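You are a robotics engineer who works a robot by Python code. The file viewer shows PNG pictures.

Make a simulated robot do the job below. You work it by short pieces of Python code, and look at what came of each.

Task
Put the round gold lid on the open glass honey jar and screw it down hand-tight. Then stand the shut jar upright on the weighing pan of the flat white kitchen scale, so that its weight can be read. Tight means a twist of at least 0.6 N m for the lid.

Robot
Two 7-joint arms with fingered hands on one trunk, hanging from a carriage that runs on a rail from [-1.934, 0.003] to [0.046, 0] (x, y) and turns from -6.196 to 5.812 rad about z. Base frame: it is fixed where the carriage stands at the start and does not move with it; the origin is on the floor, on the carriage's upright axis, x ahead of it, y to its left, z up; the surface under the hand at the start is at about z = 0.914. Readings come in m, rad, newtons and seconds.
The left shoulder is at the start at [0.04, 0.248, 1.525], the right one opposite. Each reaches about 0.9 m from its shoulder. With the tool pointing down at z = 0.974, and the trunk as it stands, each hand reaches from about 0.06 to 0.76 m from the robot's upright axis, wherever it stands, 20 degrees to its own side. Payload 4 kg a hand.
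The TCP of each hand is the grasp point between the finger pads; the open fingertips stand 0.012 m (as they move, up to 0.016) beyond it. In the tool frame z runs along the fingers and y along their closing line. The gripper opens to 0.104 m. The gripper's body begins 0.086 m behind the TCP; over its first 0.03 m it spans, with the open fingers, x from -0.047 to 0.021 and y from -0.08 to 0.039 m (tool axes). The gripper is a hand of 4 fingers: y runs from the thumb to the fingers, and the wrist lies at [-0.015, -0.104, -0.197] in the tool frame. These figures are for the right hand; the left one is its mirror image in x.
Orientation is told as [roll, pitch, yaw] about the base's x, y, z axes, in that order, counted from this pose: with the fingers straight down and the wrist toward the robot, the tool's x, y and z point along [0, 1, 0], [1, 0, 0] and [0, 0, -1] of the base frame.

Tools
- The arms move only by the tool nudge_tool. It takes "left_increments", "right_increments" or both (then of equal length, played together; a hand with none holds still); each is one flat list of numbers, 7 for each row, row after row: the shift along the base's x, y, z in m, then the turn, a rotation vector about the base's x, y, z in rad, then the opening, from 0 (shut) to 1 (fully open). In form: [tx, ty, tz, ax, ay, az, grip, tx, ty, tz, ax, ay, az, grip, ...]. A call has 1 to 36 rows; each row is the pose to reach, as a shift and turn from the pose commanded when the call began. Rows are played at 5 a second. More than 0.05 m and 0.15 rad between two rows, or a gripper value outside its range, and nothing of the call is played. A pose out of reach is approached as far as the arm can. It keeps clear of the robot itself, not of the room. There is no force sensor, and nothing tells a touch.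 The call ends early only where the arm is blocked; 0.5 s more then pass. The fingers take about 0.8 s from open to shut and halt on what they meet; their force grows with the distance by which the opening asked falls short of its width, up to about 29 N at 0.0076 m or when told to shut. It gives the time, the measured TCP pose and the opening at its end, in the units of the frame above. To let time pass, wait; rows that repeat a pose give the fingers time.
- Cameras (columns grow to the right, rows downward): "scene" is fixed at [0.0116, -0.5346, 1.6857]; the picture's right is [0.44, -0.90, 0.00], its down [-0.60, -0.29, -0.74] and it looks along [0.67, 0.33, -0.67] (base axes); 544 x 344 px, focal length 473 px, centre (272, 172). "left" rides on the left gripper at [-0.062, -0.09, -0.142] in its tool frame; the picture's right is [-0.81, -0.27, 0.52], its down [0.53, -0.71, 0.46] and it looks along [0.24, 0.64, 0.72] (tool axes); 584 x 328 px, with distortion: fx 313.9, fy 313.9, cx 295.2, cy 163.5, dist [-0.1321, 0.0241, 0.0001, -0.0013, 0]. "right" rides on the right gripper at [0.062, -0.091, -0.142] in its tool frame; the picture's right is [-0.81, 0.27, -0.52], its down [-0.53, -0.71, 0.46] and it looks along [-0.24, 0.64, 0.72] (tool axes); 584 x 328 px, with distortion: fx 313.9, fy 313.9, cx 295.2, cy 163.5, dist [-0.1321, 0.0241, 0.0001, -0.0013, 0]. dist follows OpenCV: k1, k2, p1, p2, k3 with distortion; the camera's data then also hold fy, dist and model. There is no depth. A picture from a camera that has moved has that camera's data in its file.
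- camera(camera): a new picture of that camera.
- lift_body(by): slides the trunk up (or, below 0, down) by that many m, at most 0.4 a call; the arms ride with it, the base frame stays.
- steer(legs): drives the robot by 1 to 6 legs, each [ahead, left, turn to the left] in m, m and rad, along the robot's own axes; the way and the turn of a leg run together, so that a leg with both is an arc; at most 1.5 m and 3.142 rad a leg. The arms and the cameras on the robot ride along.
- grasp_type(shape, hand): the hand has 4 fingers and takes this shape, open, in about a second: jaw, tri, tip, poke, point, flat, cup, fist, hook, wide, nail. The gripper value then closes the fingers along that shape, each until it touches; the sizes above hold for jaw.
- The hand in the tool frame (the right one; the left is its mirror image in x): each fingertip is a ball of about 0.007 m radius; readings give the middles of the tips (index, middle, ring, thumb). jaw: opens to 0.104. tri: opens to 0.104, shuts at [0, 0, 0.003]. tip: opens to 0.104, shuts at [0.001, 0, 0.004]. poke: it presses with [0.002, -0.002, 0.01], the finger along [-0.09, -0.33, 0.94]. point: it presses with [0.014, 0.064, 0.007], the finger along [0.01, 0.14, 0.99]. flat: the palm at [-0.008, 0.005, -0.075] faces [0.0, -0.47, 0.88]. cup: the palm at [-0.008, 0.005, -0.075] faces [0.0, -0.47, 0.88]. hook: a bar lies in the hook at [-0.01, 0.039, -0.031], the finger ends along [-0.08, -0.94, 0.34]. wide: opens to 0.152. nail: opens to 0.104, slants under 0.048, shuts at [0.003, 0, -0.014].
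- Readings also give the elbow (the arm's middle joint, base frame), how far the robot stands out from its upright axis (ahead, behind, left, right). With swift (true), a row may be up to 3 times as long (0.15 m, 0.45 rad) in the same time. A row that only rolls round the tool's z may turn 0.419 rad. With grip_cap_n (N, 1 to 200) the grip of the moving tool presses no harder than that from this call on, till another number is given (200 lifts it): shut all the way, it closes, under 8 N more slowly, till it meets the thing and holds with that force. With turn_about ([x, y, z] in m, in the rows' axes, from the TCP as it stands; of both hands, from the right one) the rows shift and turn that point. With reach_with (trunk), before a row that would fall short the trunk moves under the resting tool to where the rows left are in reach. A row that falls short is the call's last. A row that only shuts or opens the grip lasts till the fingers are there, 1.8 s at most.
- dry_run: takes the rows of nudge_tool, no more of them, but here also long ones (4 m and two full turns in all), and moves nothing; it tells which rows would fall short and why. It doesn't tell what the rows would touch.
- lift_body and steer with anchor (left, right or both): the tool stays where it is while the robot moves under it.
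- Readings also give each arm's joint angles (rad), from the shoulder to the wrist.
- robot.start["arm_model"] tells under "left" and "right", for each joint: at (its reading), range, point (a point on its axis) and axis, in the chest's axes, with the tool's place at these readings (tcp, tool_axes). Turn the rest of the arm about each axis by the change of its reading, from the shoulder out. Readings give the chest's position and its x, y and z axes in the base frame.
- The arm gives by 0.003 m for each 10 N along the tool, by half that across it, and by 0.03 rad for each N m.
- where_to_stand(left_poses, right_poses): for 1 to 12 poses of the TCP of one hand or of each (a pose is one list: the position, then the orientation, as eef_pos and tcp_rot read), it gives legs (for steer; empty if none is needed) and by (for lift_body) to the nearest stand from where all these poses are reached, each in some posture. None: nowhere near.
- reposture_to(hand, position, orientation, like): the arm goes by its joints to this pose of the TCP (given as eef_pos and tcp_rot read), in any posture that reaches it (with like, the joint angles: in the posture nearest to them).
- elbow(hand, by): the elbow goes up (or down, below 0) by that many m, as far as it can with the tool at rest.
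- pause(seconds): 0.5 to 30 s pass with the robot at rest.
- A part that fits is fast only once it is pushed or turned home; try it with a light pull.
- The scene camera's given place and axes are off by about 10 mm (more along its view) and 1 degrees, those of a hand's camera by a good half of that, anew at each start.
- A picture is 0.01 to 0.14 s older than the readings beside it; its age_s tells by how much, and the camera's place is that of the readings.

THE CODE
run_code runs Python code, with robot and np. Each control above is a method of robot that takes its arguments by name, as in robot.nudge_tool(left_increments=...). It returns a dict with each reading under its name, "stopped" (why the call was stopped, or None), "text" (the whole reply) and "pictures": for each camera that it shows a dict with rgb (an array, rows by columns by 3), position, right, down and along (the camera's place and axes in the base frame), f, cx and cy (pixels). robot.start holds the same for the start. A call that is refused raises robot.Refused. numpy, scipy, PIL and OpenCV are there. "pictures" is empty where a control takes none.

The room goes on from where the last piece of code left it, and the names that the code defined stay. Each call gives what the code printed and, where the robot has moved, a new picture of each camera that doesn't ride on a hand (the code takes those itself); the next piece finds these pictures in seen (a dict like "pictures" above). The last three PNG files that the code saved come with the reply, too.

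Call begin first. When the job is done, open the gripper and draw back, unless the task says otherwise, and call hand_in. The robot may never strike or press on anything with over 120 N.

Request:
begin()

```text
The code runs in /workdir/runs/start0.
clock: 0.0
left_eef_pos: [0.4595, -0.0135, 1.2249]
left_tcp_rot: [0.0, 0.001, 0.001]
left_width: 0.1039
left_shape: jaw
left_fingertips: [[-0.0061, 0.0578, 0.0026], [0.0113, 0.0597, 0.0035], [0.0281, 0.0599, 0.0001], [0.0003, -0.0588, 0.0016]]
left_joint angles: [0.419, 0.082, -0.82, 2.016, -0.113, -1.801, 0.792]
left_elbow: [0.1933, 0.2494, 1.2348]
right_eef_pos: [0.3631, -0.4774, 1.21]
right_tcp_rot: [-0.001, -0.001, 0.0]
right_width: 0.1036
right_shape: jaw
right_fingertips: [[0.0059, 0.0583, 0.003], [-0.011, 0.0596, 0.0037], [-0.0282, 0.0589, 0.0006], [0.0001, -0.0586, 0.0022]]
right_joint angles: [-0.494, 0.557, 0.695, 2.246, 0.878, -1.356, -0.098]
right_elbow: [-0.0664, -0.4369, 1.2848]
trunk travel left (down, up): [-0.647, 0.116]
robot x, y, heading: [-0.001, 0.0009, 0.002]
stands out: [0.536, 0.137, 0.33, 0.537]
chest position: [-0.0009, -0.0001, 1.5258]
chest axes: [[1.0, 0.0, 0.0], [0.0, 1.0, 0.0], [0.0, 0.0, 1.0]]
at 0 s; pictures: scene
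```

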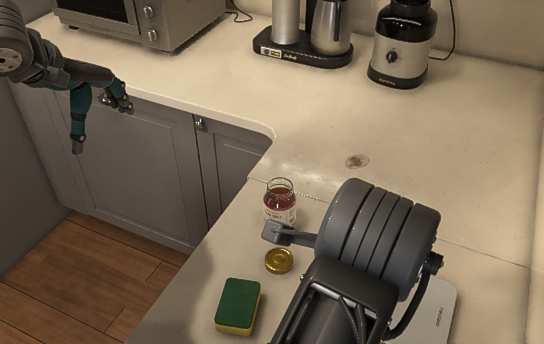

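```python
from PIL import Image
import json
print({k:v for k,v in robot.start.items() if k not in('pictures','text')})
def save(p,name,s=2):
    im=Image.fromarray(p['rgb']); im=im.resize((im.width*s,im.height*s),Image.LANCZOS); im.save(name)
P={}
for c in ['left','right','scene']:
    r=robot.camera(camera=c); p=r['pictures'][c]; P[c]=p
    print(c,{k:v for k,v in p.items() if k!='rgb'})
    save(p,c+'.png')
```

```text
{'stopped': None, 'clock': 0.0, 'left_eef_pos': [0.4595, -0.0135, 1.2249], 'left_tcp_rot': [0.0, 0.001, 0.001], 'left_width': 0.1039, 'left_shape': 'jaw', 'left_fingertips': [[-0.0061, 0.0578, 0.0026], [0.0113, 0.0597, 0.0035], [0.0281, 0.0599, 0.0001], [0.0003, -0.0588, 0.0016]], 'left_joint angles': [0.419, 0.082, -0.82, 2.016, -0.113, -1.801, 0.792], 'left_elbow': [0.1933, 0.2494, 1.2348], 'right_eef_pos': [0.3631, -0.4774, 1.21], 'right_tcp_rot': [-0.001, -0.001, 0.0], 'right_width': 0.1036, 'right_shape': 'jaw', 'right_fingertips': [[0.0059, 0.0583, 0.003], [-0.011, 0.0596, 0.0037], [-0.0282, 0.0589, 0.0006], [0.0001, -0.0586, 0.0022]], 'right_joint angles': [-0.494, 0.557, 0.695, 2.246, 0.878, -1.356, -0.098], 'right_elbow': [-0.0664, -0.4369, 1.2848], 'trunk travel left (down, up)': [-0.647, 0.116], 'robot x, y, heading': [-0.001, 0.0009, 0.002], 'stands out': [0.536, 0.137, 0.33, 0.537], 'chest position': [-0.0009, -0.0001, 1.5258], 'chest axes': [[1.0, 0.0, 0.0], [0.0, 1.0, 0.0], [0.0, 0.0, 1.0]], 'arm_model': {'left': {'at': [0.4187, 0.08168, -0.821, 2.01638, -0.1138, -1.80048, 0.79255], 'range': [[-1.15192, 2.96706], [-0.40143, 2.56563], [-2.56563, 2.56563], [0.03491, 2.51327], [-2.86234, 2.86234], [-2.00713, 2.00713], [-3.00197, 3.00197]], 'point': [[0.04, 0.1765, 0.0], [0.04, 0.2483, 0.0], [0.0794, 0.2562, -0.0886], [0.1914, 0.2523, -0.2886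], [0.2572, 0.1669, -0.2442], [0.355, 0.0012, -0.1024], [0.3881, 0.0012, -0.1463]], 'axis': [[0.0, -1.0, 0.0], [0.9136, 0.0, 0.4065], [-0.4052, -0.0816, 0.9106], [-0.646, -0.6792, -0.3483], [-0.4091, 0.6933, -0.5933], [-0.5686, -0.7022, -0.4285], [-0.6018, 0.0, 0.7986]], 'slides': [False, False, False, False, False, False, False], 'tcp': [0.4594, -0.0138, -0.2996], 'tool_axes': [[-0.0002, 1.0, -0.0002], [1.0, 0.0002, 0.0], [0.0, -0.0002, -1.0]]}, 'right': {'at': [-0.49463, 0.55624, 0.69516, 2.24589, 0.87703, -1.35595, -0.09704], 'range': [[-1.15192, 2.96706], [-0.40143, 2.56563], [-2.56563, 2.56563], [0.03491, 2.51327], [-2.86234, 2.86234], [-2.00713, 2.00713], [-3.00197, 3.00197]], 'point': [[0.04, -0.1765, 0.0], [0.04, -0.2483, 0.0], [0.0008, -0.2997, -0.0727], [-0.0651, -0.4363, -0.2446], [0.0431, -0.4701, -0.2171], [0.2594, -0.4927, -0.1179], [0.2925, -0.4928, -0.1619]], 'axis': [[0.0, -1.0, 0.0], [-0.8802, 0.0, 0.4746], [-0.4031, -0.5279, -0.7475], [-0.3714, -0.6522, 0.6609], [0.9049, -0.0948, 0.415], [-0.0775, -0.9953, -0.0583], [0.6019, -0.0001, -0.7986]], 'slides': [False, False, False, False, False, False, False], 'tcp': [0.3639, -0.4778, -0.3152], 'tool_axes': [[0.0001, 1.0, -0.0001], [1.0, -0.0001, 0.0001], [0.0001, -0.0001, -1.0]]}}}
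left {'position': array([ 0.3677, -0.076 ,  1.3671]), 'right': array([-0.275 , -0.8112, -0.516 ]), 'down': array([-0.7133,  0.5319, -0.4563]), 'along': array([ 0.6446,  0.2427, -0.725 ]), 'f': 313.9, 'cx': 295.2, 'cy': 163.5, 'fy': 313.9, 'dist': array([-1.321e-01,  2.410e-02,  1.000e-04, -1.300e-03,  0.000e+00]), 'model': 'radial', 'age_s': 0.035}
right {'position': array([ 0.2753, -0.4155,  1.3532]), 'right': array([ 0.2737, -0.81  ,  0.5187]), 'down': array([-0.7129, -0.5329, -0.4559]), 'along': array([ 0.6457, -0.2449, -0.7233]), 'f': 313.9, 'cx': 295.2, 'cy': 163.5, 'fy': 313.9, 'dist': array([-1.321e-01,  2.410e-02,  1.000e-04, -1.300e-03,  0.000e+00]), 'model': 'radial', 'age_s': 0.037}
scene {'position': array([ 0.0116, -0.5346,  1.6857]), 'right': array([ 0.4384, -0.8988,  0.    ]), 'down': array([-0.603 , -0.2941, -0.7415]), 'along': array([ 0.6665,  0.3251, -0.6709]), 'f': 472.6, 'cx': 272.0, 'cy': 172.0, 'age_s': 0.032}
at 0 s; pictures: left.png, right.png, scene.png
```

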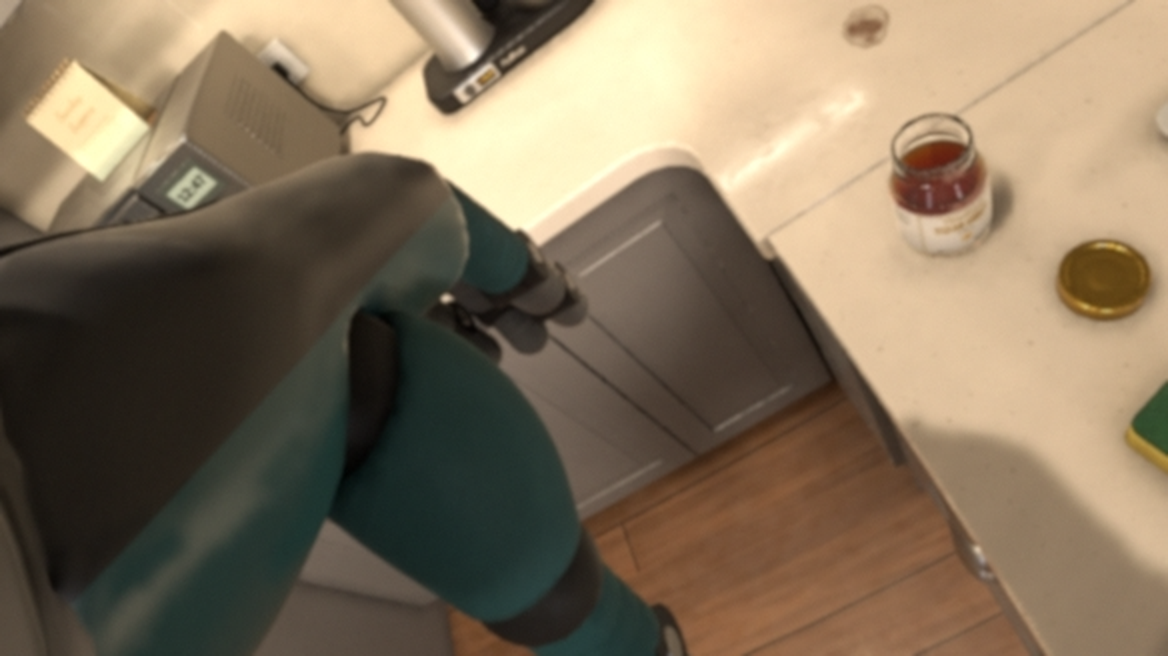

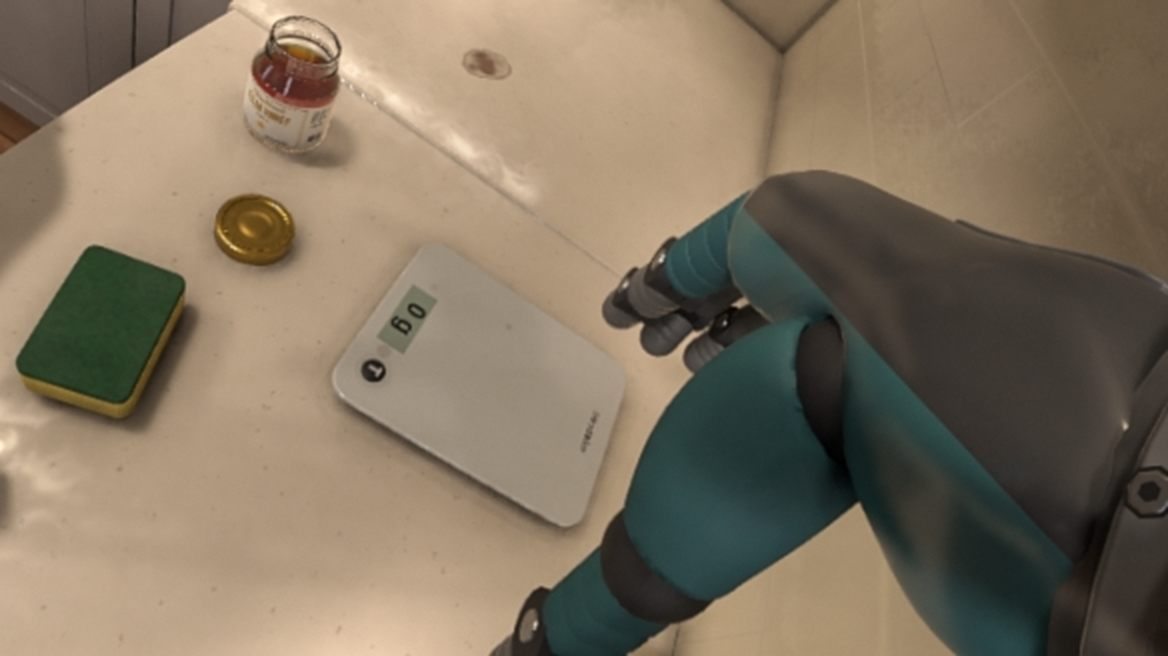

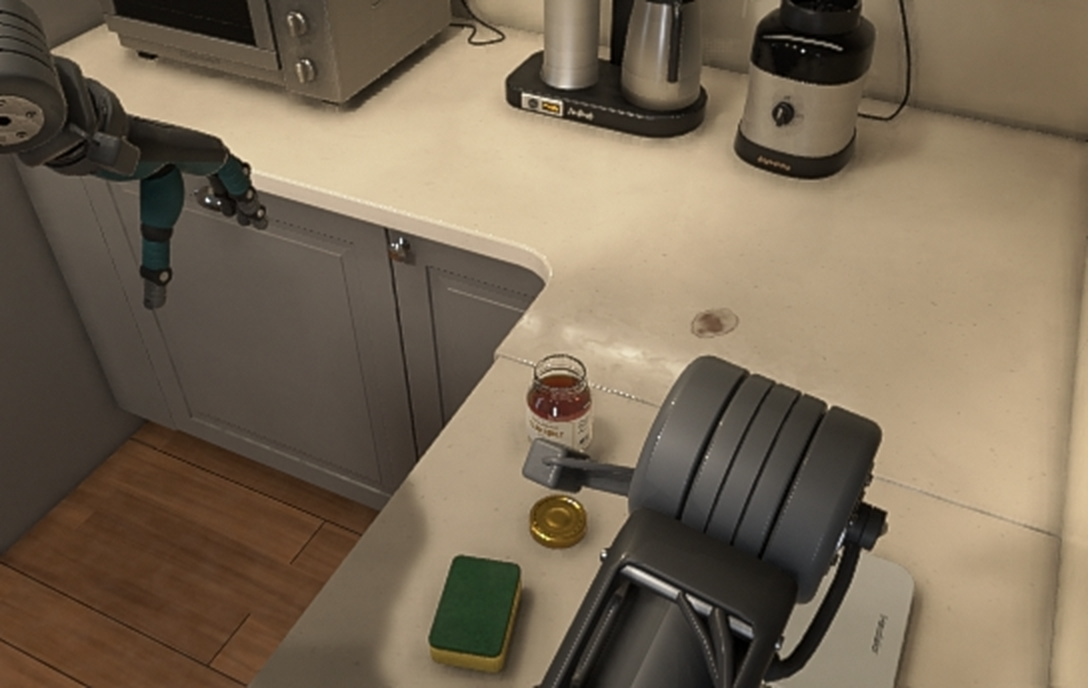

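```python
import cv2
from scipy.spatial.transform import Rotation as Rot
np.set_printoptions(precision=4,suppress=True)
def ray(p,u,v):
    K=np.array([[p['f'],0,p['cx']],[0,p.get('fy',p['f']),p['cy']],[0,0,1.]])
    d=np.array(p.get('dist',np.zeros(5)),float)
    x,y=cv2.undistortPointsIter(np.array([[[u,v]]],float),K,d,None,None,(3,100,1e-10))[0,0]
    w=np.array(p['along'])+x*np.array(p['right'])+y*np.array(p['down'])
    return np.array(p['position']),w/np.linalg.norm(w)
def onz(p,u,v,z):
    o,d=ray(p,u,v); return o+d*(z-o[2])/d[2]
def proj(p,X):
    X=np.atleast_2d(X)-np.array(p['position'])
    c=np.stack([X@p['right'],X@p['down'],X@p['along']],1)
    K=np.array([[p['f'],0,p['cx']],[0,p.get('fy',p['f']),p['cy']],[0,0,1.]])
    d=np.array(p.get('dist',np.zeros(5)),float)
    return cv2.projectPoints(c,np.zeros(3),np.zeros(3),K,d)[0][:,0]
def tri(obs):
    A=np.zeros((3,3));b=np.zeros(3);rs=[]
    for p,u,v in obs:
        o,d=ray(p,u,v);M=np.eye(3)-np.outer(d,d);A+=M;b+=M@o;rs.append((o,M))
    X=np.linalg.solve(A,b)
    return X,[np.linalg.norm(M@(X-o)) for o,M in rs]
def crop(p,box,name,s=6):
    im=Image.fromarray(p['rgb']).crop(box); im=im.resize((im.width*s,im.height*s),Image.BICUBIC); im.save(name)
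L,R_,S=P['left'],P['right'],P['scene']
print('mouth',tri([(L,933/2,144/2),(R_,305/2,41/2),(S,560/2,372/2)]))
print('lid',tri([(L,1104/2,275/2),(R_,255/2,225/2),(S,558/2,517/2)]))
for z in (0.914,0.925):
  print(z,onz(L,1104/2,275/2,z),onz(R_,255/2,225/2,z),onz(S,558/2,517/2,z))
print('stain',tri([(L,866/2,25/2),(R_,486/2,64/2),(S,715/2,322/2)]))
for uv in [(435,240),(328,380),(572,530),(630,370),(373,370),(408,318)]:
    print(uv,onz(R_,uv[0]/2,uv[1]/2,0.93))
for uv in [(92,245),(187,280),(122,405),(15,365)]:
    print('sponge',uv,onz(R_,uv[0]/2,uv[1]/2,0.945))
print('edge',onz(R_,116,3,.914),onz(R_,0,77,.914),onz(S,248,177,.914),onz(S,125,342,.914))
crop(R_,(90,0,200,145),'a.png');crop(L,(420,40,584,170),'b.png');crop(S,(245,165,320,285),'c.png')
```

```text
mouth (array([ 0.6576, -0.2363,  1.009 ]), [np.float64(0.0030692827953407525), np.float64(0.006776496931436926), np.float64(0.004754623960086586)])
lid (array([ 0.5482, -0.2853,  0.9244]), [np.float64(0.002963517765157318), np.float64(0.008500254616536916), np.float64(0.006658334215200112)])
0.914 [ 0.5493 -0.2889  0.914 ] [ 0.5639 -0.2764  0.914 ] [ 0.5499 -0.2878  0.914 ]
0.925 [ 0.5449 -0.2837  0.925 ] [ 0.5567 -0.2799  0.925 ] [ 0.5422 -0.2913  0.925 ]
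stain (array([ 0.9159, -0.3306,  0.9124]), [np.float64(0.0012887390312997904), np.float64(0.0050821114741817636), np.float64(0.004563792943748378)])
(435, 240) [ 0.6384 -0.3983  0.93  ]
(328, 380) [ 0.4761 -0.3917  0.93  ]
(572, 530) [ 0.4677 -0.604   0.93  ]
(630, 370) [ 0.6354 -0.6105  0.93  ]
(373, 370) [ 0.501  -0.4142  0.93  ]
(408, 318) [ 0.5557 -0.4152  0.93  ]
sponge (92, 245) [ 0.4633 -0.2189  0.945 ]
sponge (187, 280) [ 0.4781 -0.2791  0.945 ]
sponge (122, 405) [ 0.3871 -0.3013  0.945 ]
sponge (15, 365) [ 0.3754 -0.2405  0.945 ]
edge [ 0.7594 -0.1093  0.914 ] [ 0.4982 -0.1094  0.914 ] [ 0.7368 -0.1166  0.914 ] [ 0.2694 -0.124   0.914 ]
at 0 s; pictures: a.png, b.png, c.png
```

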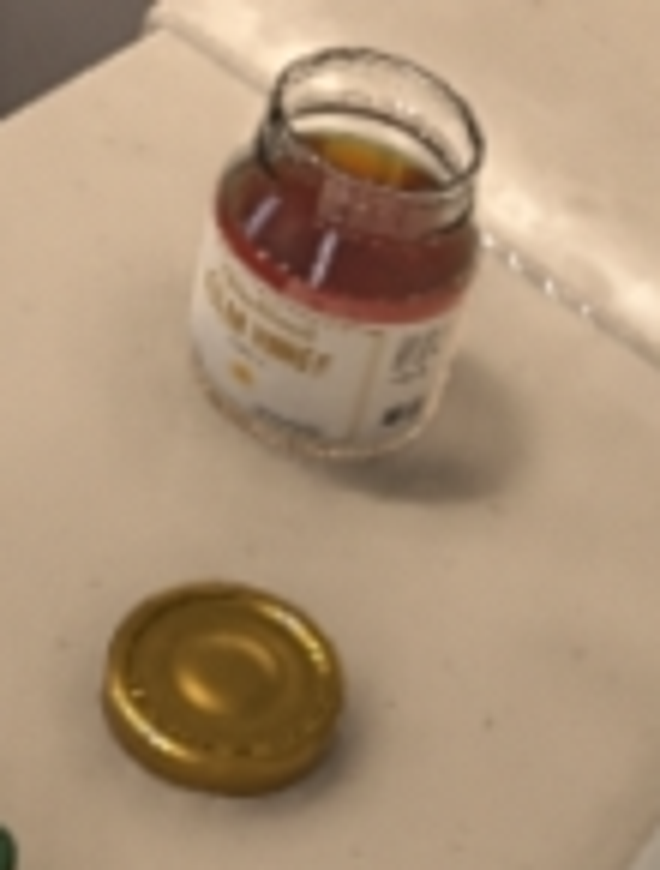

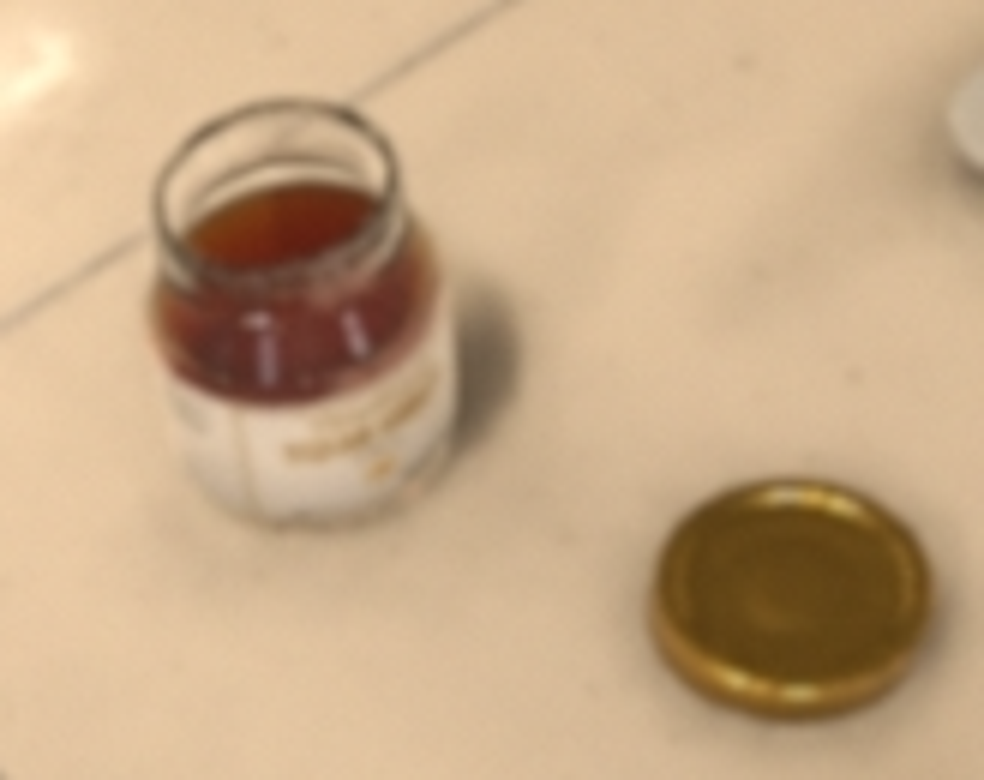

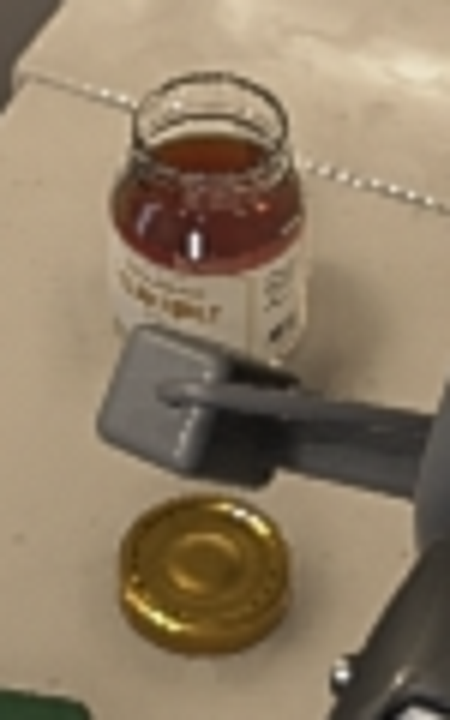

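```python
R0=np.array([[0,1,0],[1,0,0],[0,0,-1.]]).T
def rpy2R(r): return Rot.from_euler('xyz',r).as_matrix()@R0
def R2rpy(R): return Rot.from_matrix(R@R0.T).as_euler('xyz')
def Rz(a): return Rot.from_rotvec([0,0,a]).as_matrix()
last=dict(robot.start)
cmd={}
def meas(h,r=None):
    r=r or last
    return np.array(r[h+'_eef_pos']),rpy2R(r[h+'_tcp_rot'])
def sync(h):
    p,R=meas(h); g=cmd[h][2] if h in cmd else 1.0
    cmd[h]=[p,R,g]
sync('left');sync('right')
def upd(r):
    global last
    for k,v in r.items():
        if k not in('pictures',): last[k]=v
    return r
def rows_for(h,wps,step=0.03,astep=0.1):
    p0,R0_,g0=cmd[h]; rows=[]; pp,RR,gg=p0,R0_,g0
    for (p,R,g) in wps:
        p=pp if p is None else np.array(p,float); R=RR if R is None else R; g=gg if g is None else g
        rv=Rot.from_matrix(R@RR.T).as_rotvec()
        n=max(1,int(np.ceil(np.linalg.norm(p-pp)/step-1e-9)),int(np.ceil(np.linalg.norm(rv)/astep-1e-9)))
        for i in range(1,n+1):
            t=i/n; pi=pp+(p-pp)*t; Ri=Rot.from_rotvec(rv*t).as_matrix()@RR
            rows.append((pi,Ri,gg+(g-gg)*t))
        pp,RR,gg=p,R,g
    return rows
def flat(h,rows):
    p0,R0_,g0=cmd[h]; out=[]
    for p,R,g in rows:
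        out+=list(p-p0)+list(Rot.from_matrix(R@R0_.T).as_rotvec())+[float(np.clip(g,0,1))]
    return [float(x) for x in out]
def status(h):
    p,R=meas(h)
    print(h,'t',last['clock'],'pos',p,'rpy',np.array(last[h+'_tcp_rot']),'w',last[h+'_width'],'dp',(p-cmd[h][0]).round(4),'drot',Rot.from_matrix(R@cmd[h][1].T).as_rotvec().round(3))
def go(h,wps,step=0.03,astep=0.1,quiet=False,**kw):
    rows=rows_for(h,wps,step,astep)
    while rows:
        ch,rows=rows[:36],rows[36:]
        r=upd(robot.nudge_tool(**{h+'_increments':flat(h,ch)},**kw))
        cmd[h]=list(ch[-1])
        if r['stopped']:
            print('STOPPED',r['stopped']); print(r['text']); status(h); sync(h); return r
    if not quiet: status(h)
    return r
def dry(h,wps,step=0.1,astep=0.3):
    rows=rows_for(h,wps,step,astep)
    r=robot.dry_run(**{h+'_increments':flat(h,rows)}); print(len(rows),r['text']); return r
def shot(c,name=None,s=2):
    r=upd(robot.camera(camera=c)); p=r['pictures'][c]
    if c!='scene': p['tp'],p['tR']=meas(c)
    p['cam']=c
    if name: save(p,name,s)
    return p
print(robot.camera(camera='right').keys())
def sideR(head,tilt):
    z=np.array([np.cos(head)*np.cos(tilt),np.sin(head)*np.cos(tilt),-np.sin(tilt)])
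    y=np.array([-np.sin(head),np.cos(head),0]); x=np.cross(y,z)
    return np.stack([x,y,z],1)
for J in ([0.658,-0.236],[0.56,-0.22]):
  for head in (-1.57,-1.2):
    lp=[J+[0.96]+list(R2rpy(sideR(head,0.3)))]
    rp=[J+[1.005,0,0,y] for y in (0.9,0.3,-0.3)]
    print(J,head,robot.where_to_stand(left_poses=lp,right_poses=rp)['text'])
dry('right',[([0.548,-0.285,1.1],None,None),([0.548,-0.285,0.925],None,None)])
```

```text
dict_keys(['stopped', 'text', 'taken', 'pictures'])
[0.658, -0.236] -1.57 legs: [[0.0424, -0.0001, 0.0], [0.0, 0.0, -0.262]]
by: -0.3
[0.658, -0.236] -1.2 legs: [[0.0424, -0.0001, 0.0]]
by: -0.4
[0.56, -0.22] -1.57 legs: []
by: -0.3
[0.56, -0.22] -1.2 legs: [[0.0424, -0.0001, 0.0]]
by: -0.3
5 every row is in reach
right fingertips at the last pose, as now bent (base frame): [[0.607, -0.279, 0.922], [0.608, -0.296, 0.921], [0.608, -0.313, 0.925], [0.49, -0.285, 0.923]]
at 0 s; pictures: scene
```

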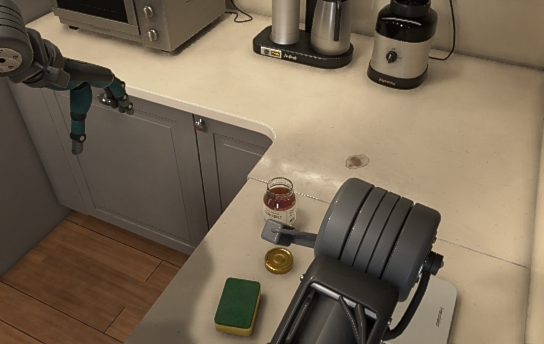

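```python
V=[P['right']]; V[0]['tp'],V[0]['tR']=meas('right',robot.start); V[0]['cam']='right'
VL=[P['left']]; VL[0]['tp'],VL[0]['tR']=meas('left',robot.start); VL[0]['cam']='left'
dry('right',[([0.45,-0.33,1.15],rpy2R([0,0,0.0]),None),([0.5,-0.28,1.12],rpy2R([0,0,0.6]),None),([0.53,-0.32,1.10],rpy2R([0,0,1.2]),None)])
go('left',[([0.42,0.10,1.25],None,None)])
go('right',[([0.43,-0.33,1.15],rpy2R([0,0,0.0]),None)])
V.append(shot('right','v1.png'))
go('right',[([0.50,-0.30,1.10],rpy2R([0,0,0.5]),None)])
V.append(shot('right','v2.png'))
print(last['right_elbow'],last['right_joint angles'],last['chest position'])
```

```text
6 every row is in reach
right fingertips at the last pose, as now bent (base frame): [[0.546, -0.264, 1.097], [0.562, -0.269, 1.096], [0.578, -0.276, 1.1], [0.509, -0.375, 1.098]]
left t 1.6 pos [0.4211 0.1003 1.2513] rpy [0.    0.001 0.001] w 0.1037 dp [0.0011 0.0003 0.0013] drot [0. 0. 0.]
right t 3.3 pos [ 0.4308 -0.3289  1.148 ] rpy [-0.003  0.001 -0.002] w 0.1036 dp [ 0.0008  0.0011 -0.002 ] drot [-0.003  0.001 -0.002]
right t 4.7 pos [ 0.5008 -0.3019  1.0999] rpy [-0.001  0.     0.493] w 0.1038 dp [ 0.0008 -0.0019 -0.0001] drot [-0.001 -0.    -0.007]
[0.0699, -0.4293, 1.2539] [0.003, 0.595, -0.087, 1.859, 0.773, -1.141, -0.281] [-0.001, -0.0001, 1.5258]
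at 5 s; pictures: scene, v1.png, v2.png
```

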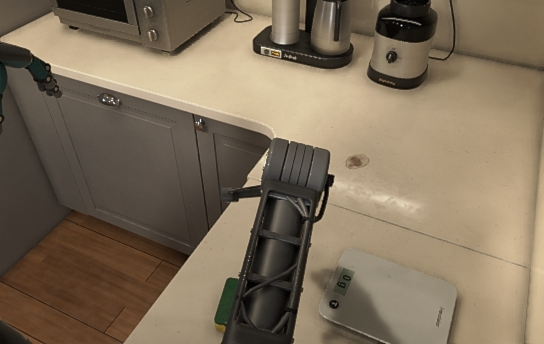

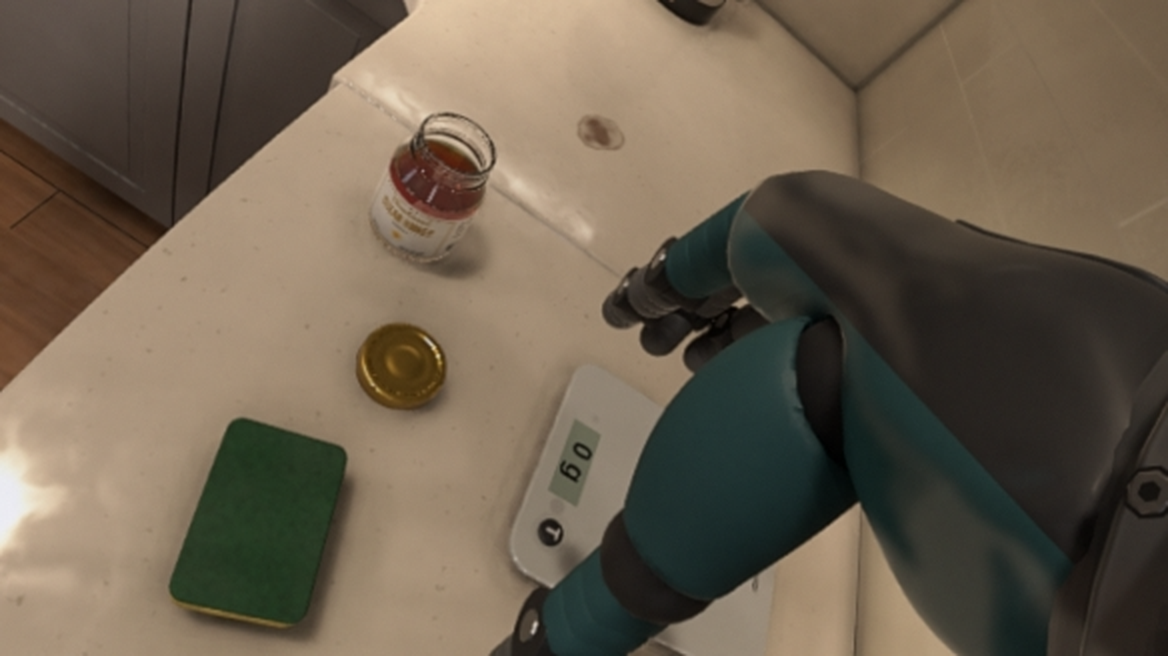

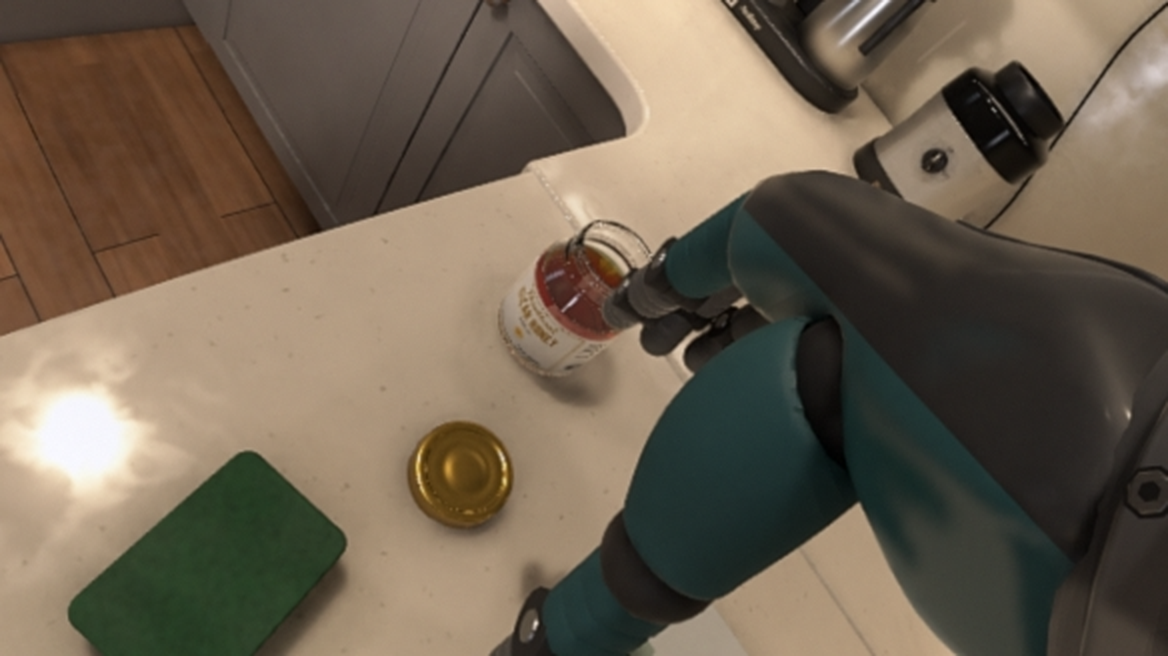

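```python
go('right',[([0.60,-0.37,1.10],rpy2R([0,0,1.2]),None)])
V.append(shot('right','v3.png'))
go('right',[([0.55,-0.38,1.02],rpy2R([0,0,0.6]),None)])
V.append(shot('right','v4.png'))
go('right',[([0.53,-0.33,1.08],rpy2R([0,0,0.2]),None),([0.52,-0.27,1.09],rpy2R([0,0,-0.3]),None)])
V.append(shot('right','v5.png'))
print(last['right_elbow'],last['right_joint angles'],last['chest position'])
```

```text
right t 6.5 pos [ 0.6002 -0.3711  1.0991] rpy [ 0.002 -0.004  1.201] w 0.1038 dp [ 0.0002 -0.0011 -0.0009] drot [0.004 0.    0.001]
right t 8.1 pos [ 0.5495 -0.3797  1.019 ] rpy [-0.002  0.004  0.595] w 0.1038 dp [-0.0005  0.0003 -0.001 ] drot [-0.004  0.002 -0.005]
right t 10.4 pos [ 0.5206 -0.2707  1.089 ] rpy [ 0.007 -0.001 -0.302] w 0.1038 dp [ 0.0006 -0.0007 -0.001 ] drot [ 0.006 -0.003 -0.002]
[0.0785, -0.3222, 1.2096] [0.024, 0.25, -0.147, 1.895, -0.052, -1.306, 0.522] [-0.0009, -0.0002, 1.526]
at 10 s; pictures: scene, v3.png, v4.png, v5.png
```

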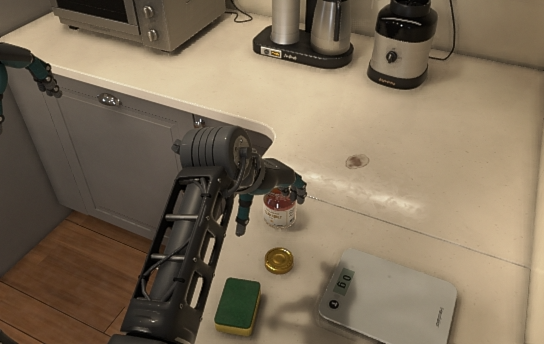

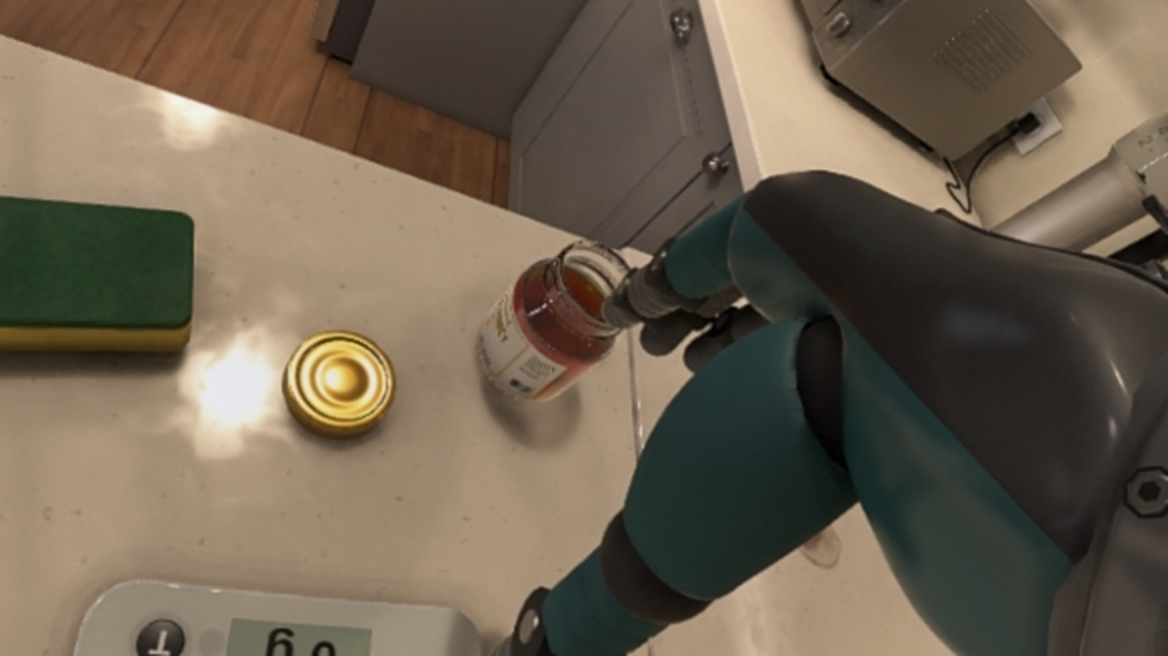

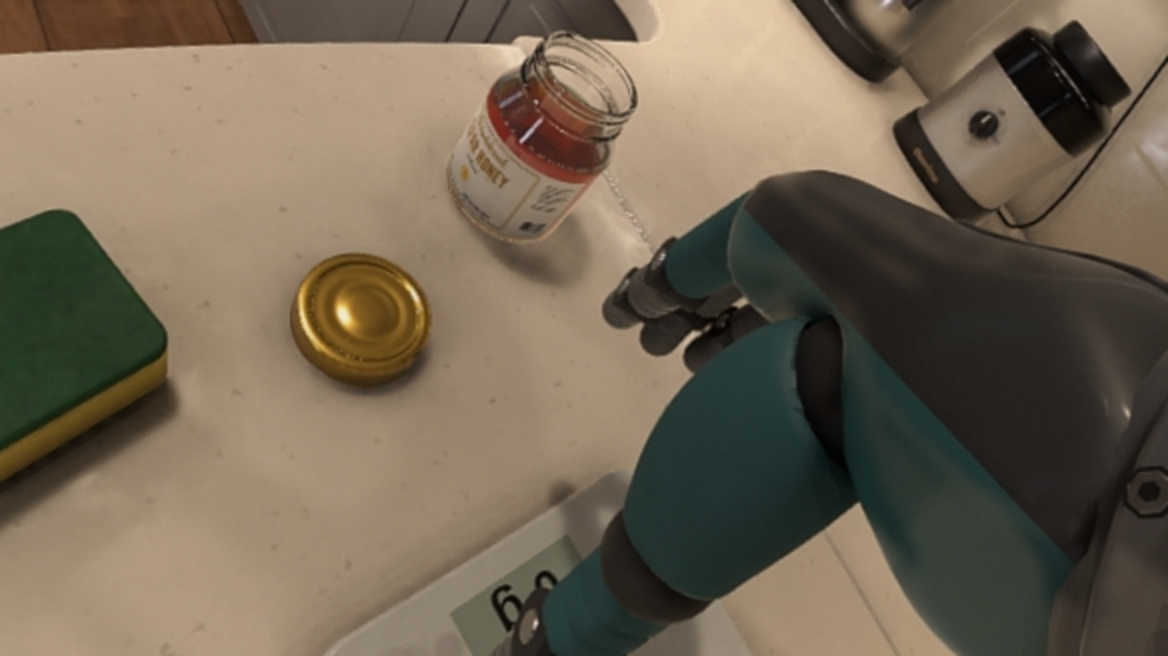

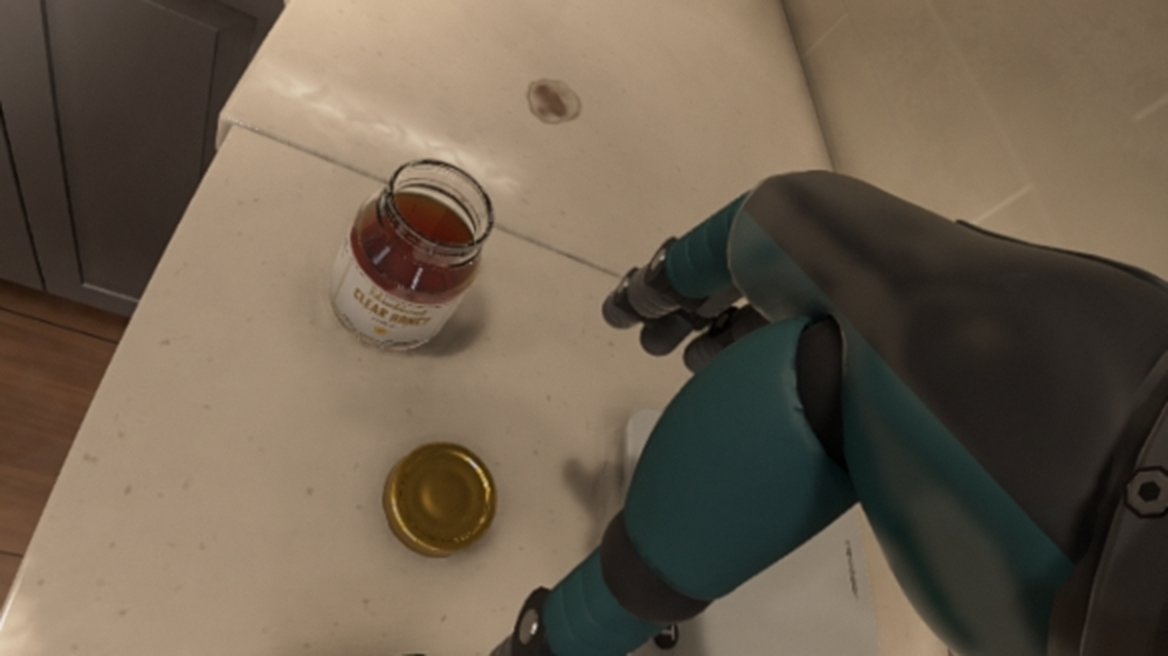

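```python
from scipy.optimize import least_squares
from scipy import ndimage as ndi
def camR(p): return np.stack([p['right'],p['down'],p['along']],1)
def corr(p,x,e=None):
    # x: mount correction in camera axes (3 shift,3 rot); e: per-view error
    q=dict(p); Rc=camR(p); U,_,Vt=np.linalg.svd(Rc); Rc=U@Vt
    x=np.array(x,float)+(0 if e is None else e)
    q['position']=np.array(p['position'])+Rc@x[:3]
    Rn=Rc@Rot.from_rotvec(x[3:6]).as_matrix()
    q['right'],q['down'],q['along']=Rn.T
    return q
X0,X1,Y0,Y1,RES=0.36,0.80,-0.48,-0.10,0.0007
gx,gy=np.meshgrid(np.arange(X0,X1,RES),np.arange(Y0,Y1,RES))
def handmask(p):
    m=np.ones(p['rgb'].shape[:2],np.uint8)
    if p['cam']=='right':
        poly=np.array([(590,310),(660,220),(760,160),(850,160),(1168,280),(1168,656),(470,656),(520,580),(590,530),(640,410),(670,375),(630,360)])//2
    else:
        poly=np.array([(0,230),(350,140),(440,150),(600,290),(560,360),(520,370),(590,510),(700,620),(700,656),(0,656)])//2
    cv2.fillPoly(m,[poly.astype(np.int32)],0); return m
def rect(p,z=0.914):
    uv=proj(p,np.stack([gx.ravel(),gy.ravel(),np.full(gx.size,z)],1)).astype(np.float32).reshape(gx.shape+(2,))
    rgb=p['rgb'].astype(np.float32); g=rgb.mean(2)
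    hsv=cv2.cvtColor(p['rgb'],cv2.COLOR_RGB2HSV)
    hp=(cv2.GaussianBlur(g,(0,0),0.8)-cv2.GaussianBlur(g,(0,0),3))/cv2.GaussianBlur(g,(0,0),3)
    ok=(np.abs(hp)<0.07)&(g>90)&(g<235)&(hsv[...,1]<110)&(handmask(p)>0)
    ok=ndi.binary_erosion(ok,iterations=5)
    a=cv2.remap(hp,uv[...,0],uv[...,1],cv2.INTER_CUBIC); m=cv2.remap(ok.astype(np.float32),uv[...,0],uv[...,1],cv2.INTER_LINEAR)>0.99
    return a*m,m
RE=[rect(p) for p in V]
im=np.vstack([np.hstack([RE[i][0] for i in r]) for r in ((0,1,2),(3,4,5))])
Image.fromarray(np.clip(128+im*3000,0,255).astype(np.uint8)).save('r.png')
```

```text
at 10 s; pictures: r.png
```

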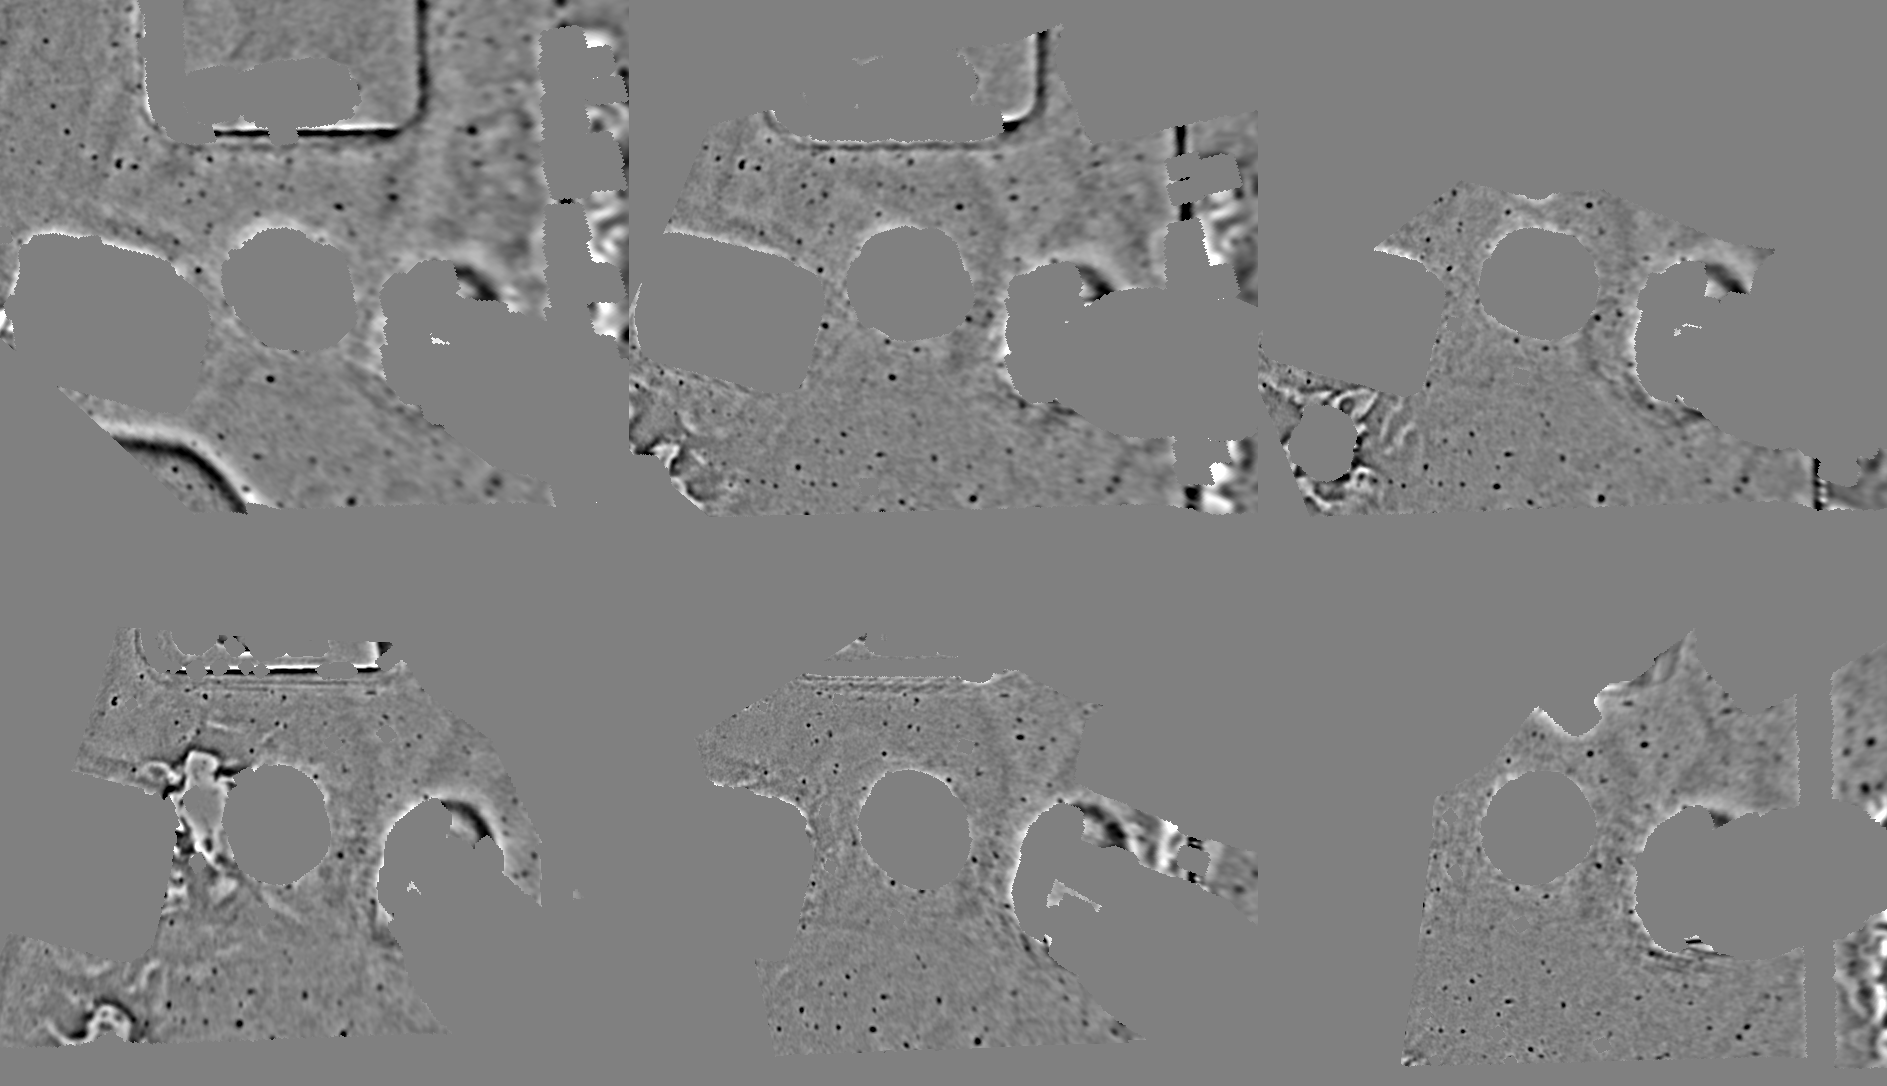

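```python
def specks(p,z=0.914,thr=0.012):
    a,m=rect(p,z); s=cv2.GaussianBlur(a,(0,0),1.0)
    mn=(ndi.minimum_filter(s,9)==s)&(s<-thr)&ndi.binary_erosion(m,iterations=3)
    out=[]
    for i,j in zip(*np.nonzero(mn)):
        if i<5 or j<5 or i>s.shape[0]-6 or j>s.shape[1]-6: continue
        hxx=s[i,j+2]+s[i,j-2]-2*s[i,j]; hyy=s[i+2,j]+s[i-2,j]-2*s[i,j]; hxy=(s[i+2,j+2]+s[i-2,j-2]-s[i+2,j-2]-s[i-2,j+2])/4
        ev=np.linalg.eigvalsh([[hxx,hxy],[hxy,hyy]])
        if ev[0]<0.3*ev[1]: continue
        dx=(s[i,j-1]-s[i,j+1])/(2*(s[i,j-1]+s[i,j+1]-2*s[i,j])); dy=(s[i-1,j]-s[i+1,j])/(2*(s[i-1,j]+s[i+1,j]-2*s[i,j]))
        out.append([X0+(j+dx)*RES,Y0+(i+dy)*RES,z])
    out=np.array(out); return out,proj(p,out)
SP=[specks(p) for p in V]; print([len(s[0]) for s in SP])
def match(A,B,rad=0.015,tol=0.002):
    D=B[None,:,:2]-A[:,None,:2]; n=np.linalg.norm(D,axis=2); I,J=np.nonzero(n<rad); d=D[I,J]
    if len(d)==0: return []
    sc=(np.linalg.norm(d[:,None]-d[None],axis=2)<tol).sum(1); o=d[sc.argmax()]
    k=np.linalg.norm(d-o,axis=1)<tol*1.3
    return list(zip(I[k],J[k]))
def bundle(V,SP,x=np.zeros(6),z=0.914,E=None,rad=0.015,tol=0.002,zfix=None):
    n=len(V); E=np.zeros((n,6)) if E is None else E
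    W=[np.array([onz(corr(p,x,e),u,v,z) for u,v in s[1]]) for p,s,e in zip(V,SP,E)]
    M={}
    for a in range(n):
        for b in range(a+1,n):
            m=match(W[a],W[b],rad,tol)
            if len(m)>=5: M[a,b]=np.array(m)
    print({k:len(v) for k,v in M.items()})
    N=[]
    for p,s in zip(V,SP):
        K=np.array([[p['f'],0,p['cx']],[0,p.get('fy',p['f']),p['cy']],[0,0,1.]])
        u=cv2.undistortPointsIter(s[1][:,None].astype(float),K,np.array(p['dist'],float),None,None,(3,100,1e-10))[:,0]
        N.append(np.c_[u,np.ones(len(u))])
    def f(t):
        x=t[:6];z=t[6];E=t[7:].reshape(n,6);W=[]
        for p,nn,e in zip(V,N,E):
            q=corr(p,x,e); d=nn@camR(q).T; W.append(q['position']+d*((z-q['position'][2])/d[:,2:3]))
        r=[((W[a][m[:,0]]-W[b][m[:,1]])[:,:2]/0.0006).ravel() for (a,b),m in M.items()]
        r=np.concatenate(r); r=np.sign(r)*np.sqrt(2*(np.sqrt(1+r*r)-1))
        return np.concatenate([r,x[:3]/0.004,x[3:]/0.007,[(z-0.914)/(zfix or 0.002)],(E[:,:3]/0.0004).ravel(),(E[:,3:]/0.001).ravel()])
    s=least_squares(f,np.r_[x,z,E.ravel()],x_scale=0.001)
    C=np.linalg.inv(s.jac.T@s.jac)
    print('x',s.x[:6],'z',s.x[6],'sd',np.sqrt(np.diag(C))[:7],'rms',np.sqrt(np.mean(s.fun**2)))
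    return s.x[:6],s.x[6],s.x[7:].reshape(n,6)
xr,zc,E=bundle(V,SP)
xr,zc,E=bundle(V,SP,xr,zc,E,0.004,0.0013)
print(E)
```

```text
[68, 96, 75, 80, 73, 76]
{(0, 1): 37, (0, 2): 22, (0, 3): 23, (0, 4): 28, (0, 5): 18, (1, 2): 43, (1, 3): 36, (1, 4): 38, (1, 5): 37, (2, 3): 28, (2, 4): 38, (2, 5): 33, (3, 4): 43, (3, 5): 27, (4, 5): 40}
x [ 0.001  -0.0017  0.0032  0.0059  0.0006 -0.0172] z 0.9142715059619996 sd [0.0011 0.0009 0.0014 0.0015 0.0012 0.0019 0.0018] rms 0.5496022942612201
{(0, 1): 37, (0, 2): 22, (0, 3): 22, (0, 4): 27, (0, 5): 18, (1, 2): 41, (1, 3): 35, (1, 4): 38, (1, 5): 35, (2, 3): 28, (2, 4): 38, (2, 5): 32, (3, 4): 43, (3, 5): 27, (4, 5): 40}
x [ 0.0009 -0.0018  0.003   0.0055  0.0011 -0.0167] z 0.9142501549680497 sd [0.0011 0.0009 0.0014 0.0015 0.0012 0.0019 0.0018] rms 0.4880254136038771
[[-0.0003  0.0001  0.0003 -0.0008 -0.0012  0.    ]
 [ 0.0004 -0.0006 -0.0006  0.0013  0.     -0.0014]
 [-0.0002  0.0006  0.0006 -0.0011  0.0011 -0.0002]
 [ 0.0009 -0.0005 -0.0002  0.0006  0.0012  0.0004]
 [-0.001   0.0005 -0.0004 -0.0004 -0.002   0.0009]
 [ 0.0002 -0.0001  0.0004  0.0004  0.0008  0.    ]]
at 10 s; pictures: none, as the robot has not moved
```

```python
VC=[corr(p,xr,e) for p,e in zip(V,E)]
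th=np.linspace(0,2*np.pi,73)[:-1]
def circ(c,r,R=np.eye(3)): return np.array(c)+ (np.stack([r*np.cos(th),r*np.sin(th),0*th],1)@R.T)
def goldcont(p,c,up=4):
    uv=proj(p,c)[0]
    big=cv2.resize(p['rgb'],None,fx=up,fy=up,interpolation=cv2.INTER_CUBIC).astype(np.float32)
    sat=1-big[...,2]/(big[...,0]+1)
    m=ndi.binary_fill_holes(ndi.binary_closing(sat>0.52,iterations=3))
    lab,n=ndi.label(m); k=lab[int((uv[1]+.5)*up),int((uv[0]+.5)*up)]
    cs,_=cv2.findContours((lab==k).astype(np.uint8),cv2.RETR_EXTERNAL,cv2.CHAIN_APPROX_NONE)
    return (max(cs,key=len)[:,0]+0.5)/up-0.5
dirs=np.stack([np.cos(th),np.sin(th)],1)
CT=[goldcont(p,[0.55,-0.285,0.925]) for p in VC]
def f(t):
    pts=np.vstack([circ([t[0],t[1],0.9145],t[2]),circ([t[0],t[1],t[3]],t[2])])
    return np.concatenate([(proj(p,pts)@dirs.T).max(0)-(c@dirs.T).max(0) for p,c in zip(VC,CT)])
s=least_squares(f,[0.55,-0.285,0.028,0.927],loss='soft_l1',f_scale=0.5,x_scale=0.001);print('lid',s.x,np.std(s.fun)); lid=s.x
def overlay(views,curves,center,name,half=45,s=6,cols=3):
    tiles=[]
    for p in views:
        u,v=proj(p,center)[0]; u0,v0=int(u)-half,int(v)-half
        t=np.array(Image.fromarray(p['rgb']).crop((u0,v0,u0+2*half,v0+2*half)).resize((2*half*s,2*half*s),Image.BICUBIC))
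        for k,cv in enumerate(curves):
            for a,b in (proj(p,cv)-[u0,v0]+0.5)*s:
                if abs(a)<1e4 and abs(b)<1e4: cv2.circle(t,(int(a),int(b)),1,[(0,255,0),(0,255,255),(255,0,255),(255,0,0),(0,0,255)][k%5],-1)
        tiles.append(t)
    while len(tiles)%cols: tiles.append(tiles[0]*0)
    Image.fromarray(np.vstack([np.hstack(tiles[i:i+cols]) for i in range(0,len(tiles),cols)])).save(name)
overlay(VC,[circ([lid[0],lid[1],lid[3]],lid[2]),circ([lid[0],lid[1],0.9145],lid[2])],[lid[0],lid[1],0.92],'a.png',half=42)
m,_=tri([(VC[0],305/2-.25,41/2-.25),(VC[1],457/2-.25,144/2-.25),(VC[4],588/2-.25,76/2-.25),(VC[5],441/2-.25,204/2-.25)]);print(m,_)
overlay(VC,[circ(m,0.026),circ([m[0],m[1],0.918],0.033),circ([m[0],m[1],0.97],0.034)],[m[0],m[1],0.965],'b.png',half=60,s=5)
```

```text
lid [ 0.5563 -0.2814  0.0287  0.9261] 0.3599060019771047
[ 0.6669 -0.2307  1.0073] [np.float64(0.0003858005431174379), np.float64(0.00023411638279491597), np.float64(0.0003395795827404108), np.float64(0.0002907304067302612)]
at 10 s; pictures: a.png, b.png
```

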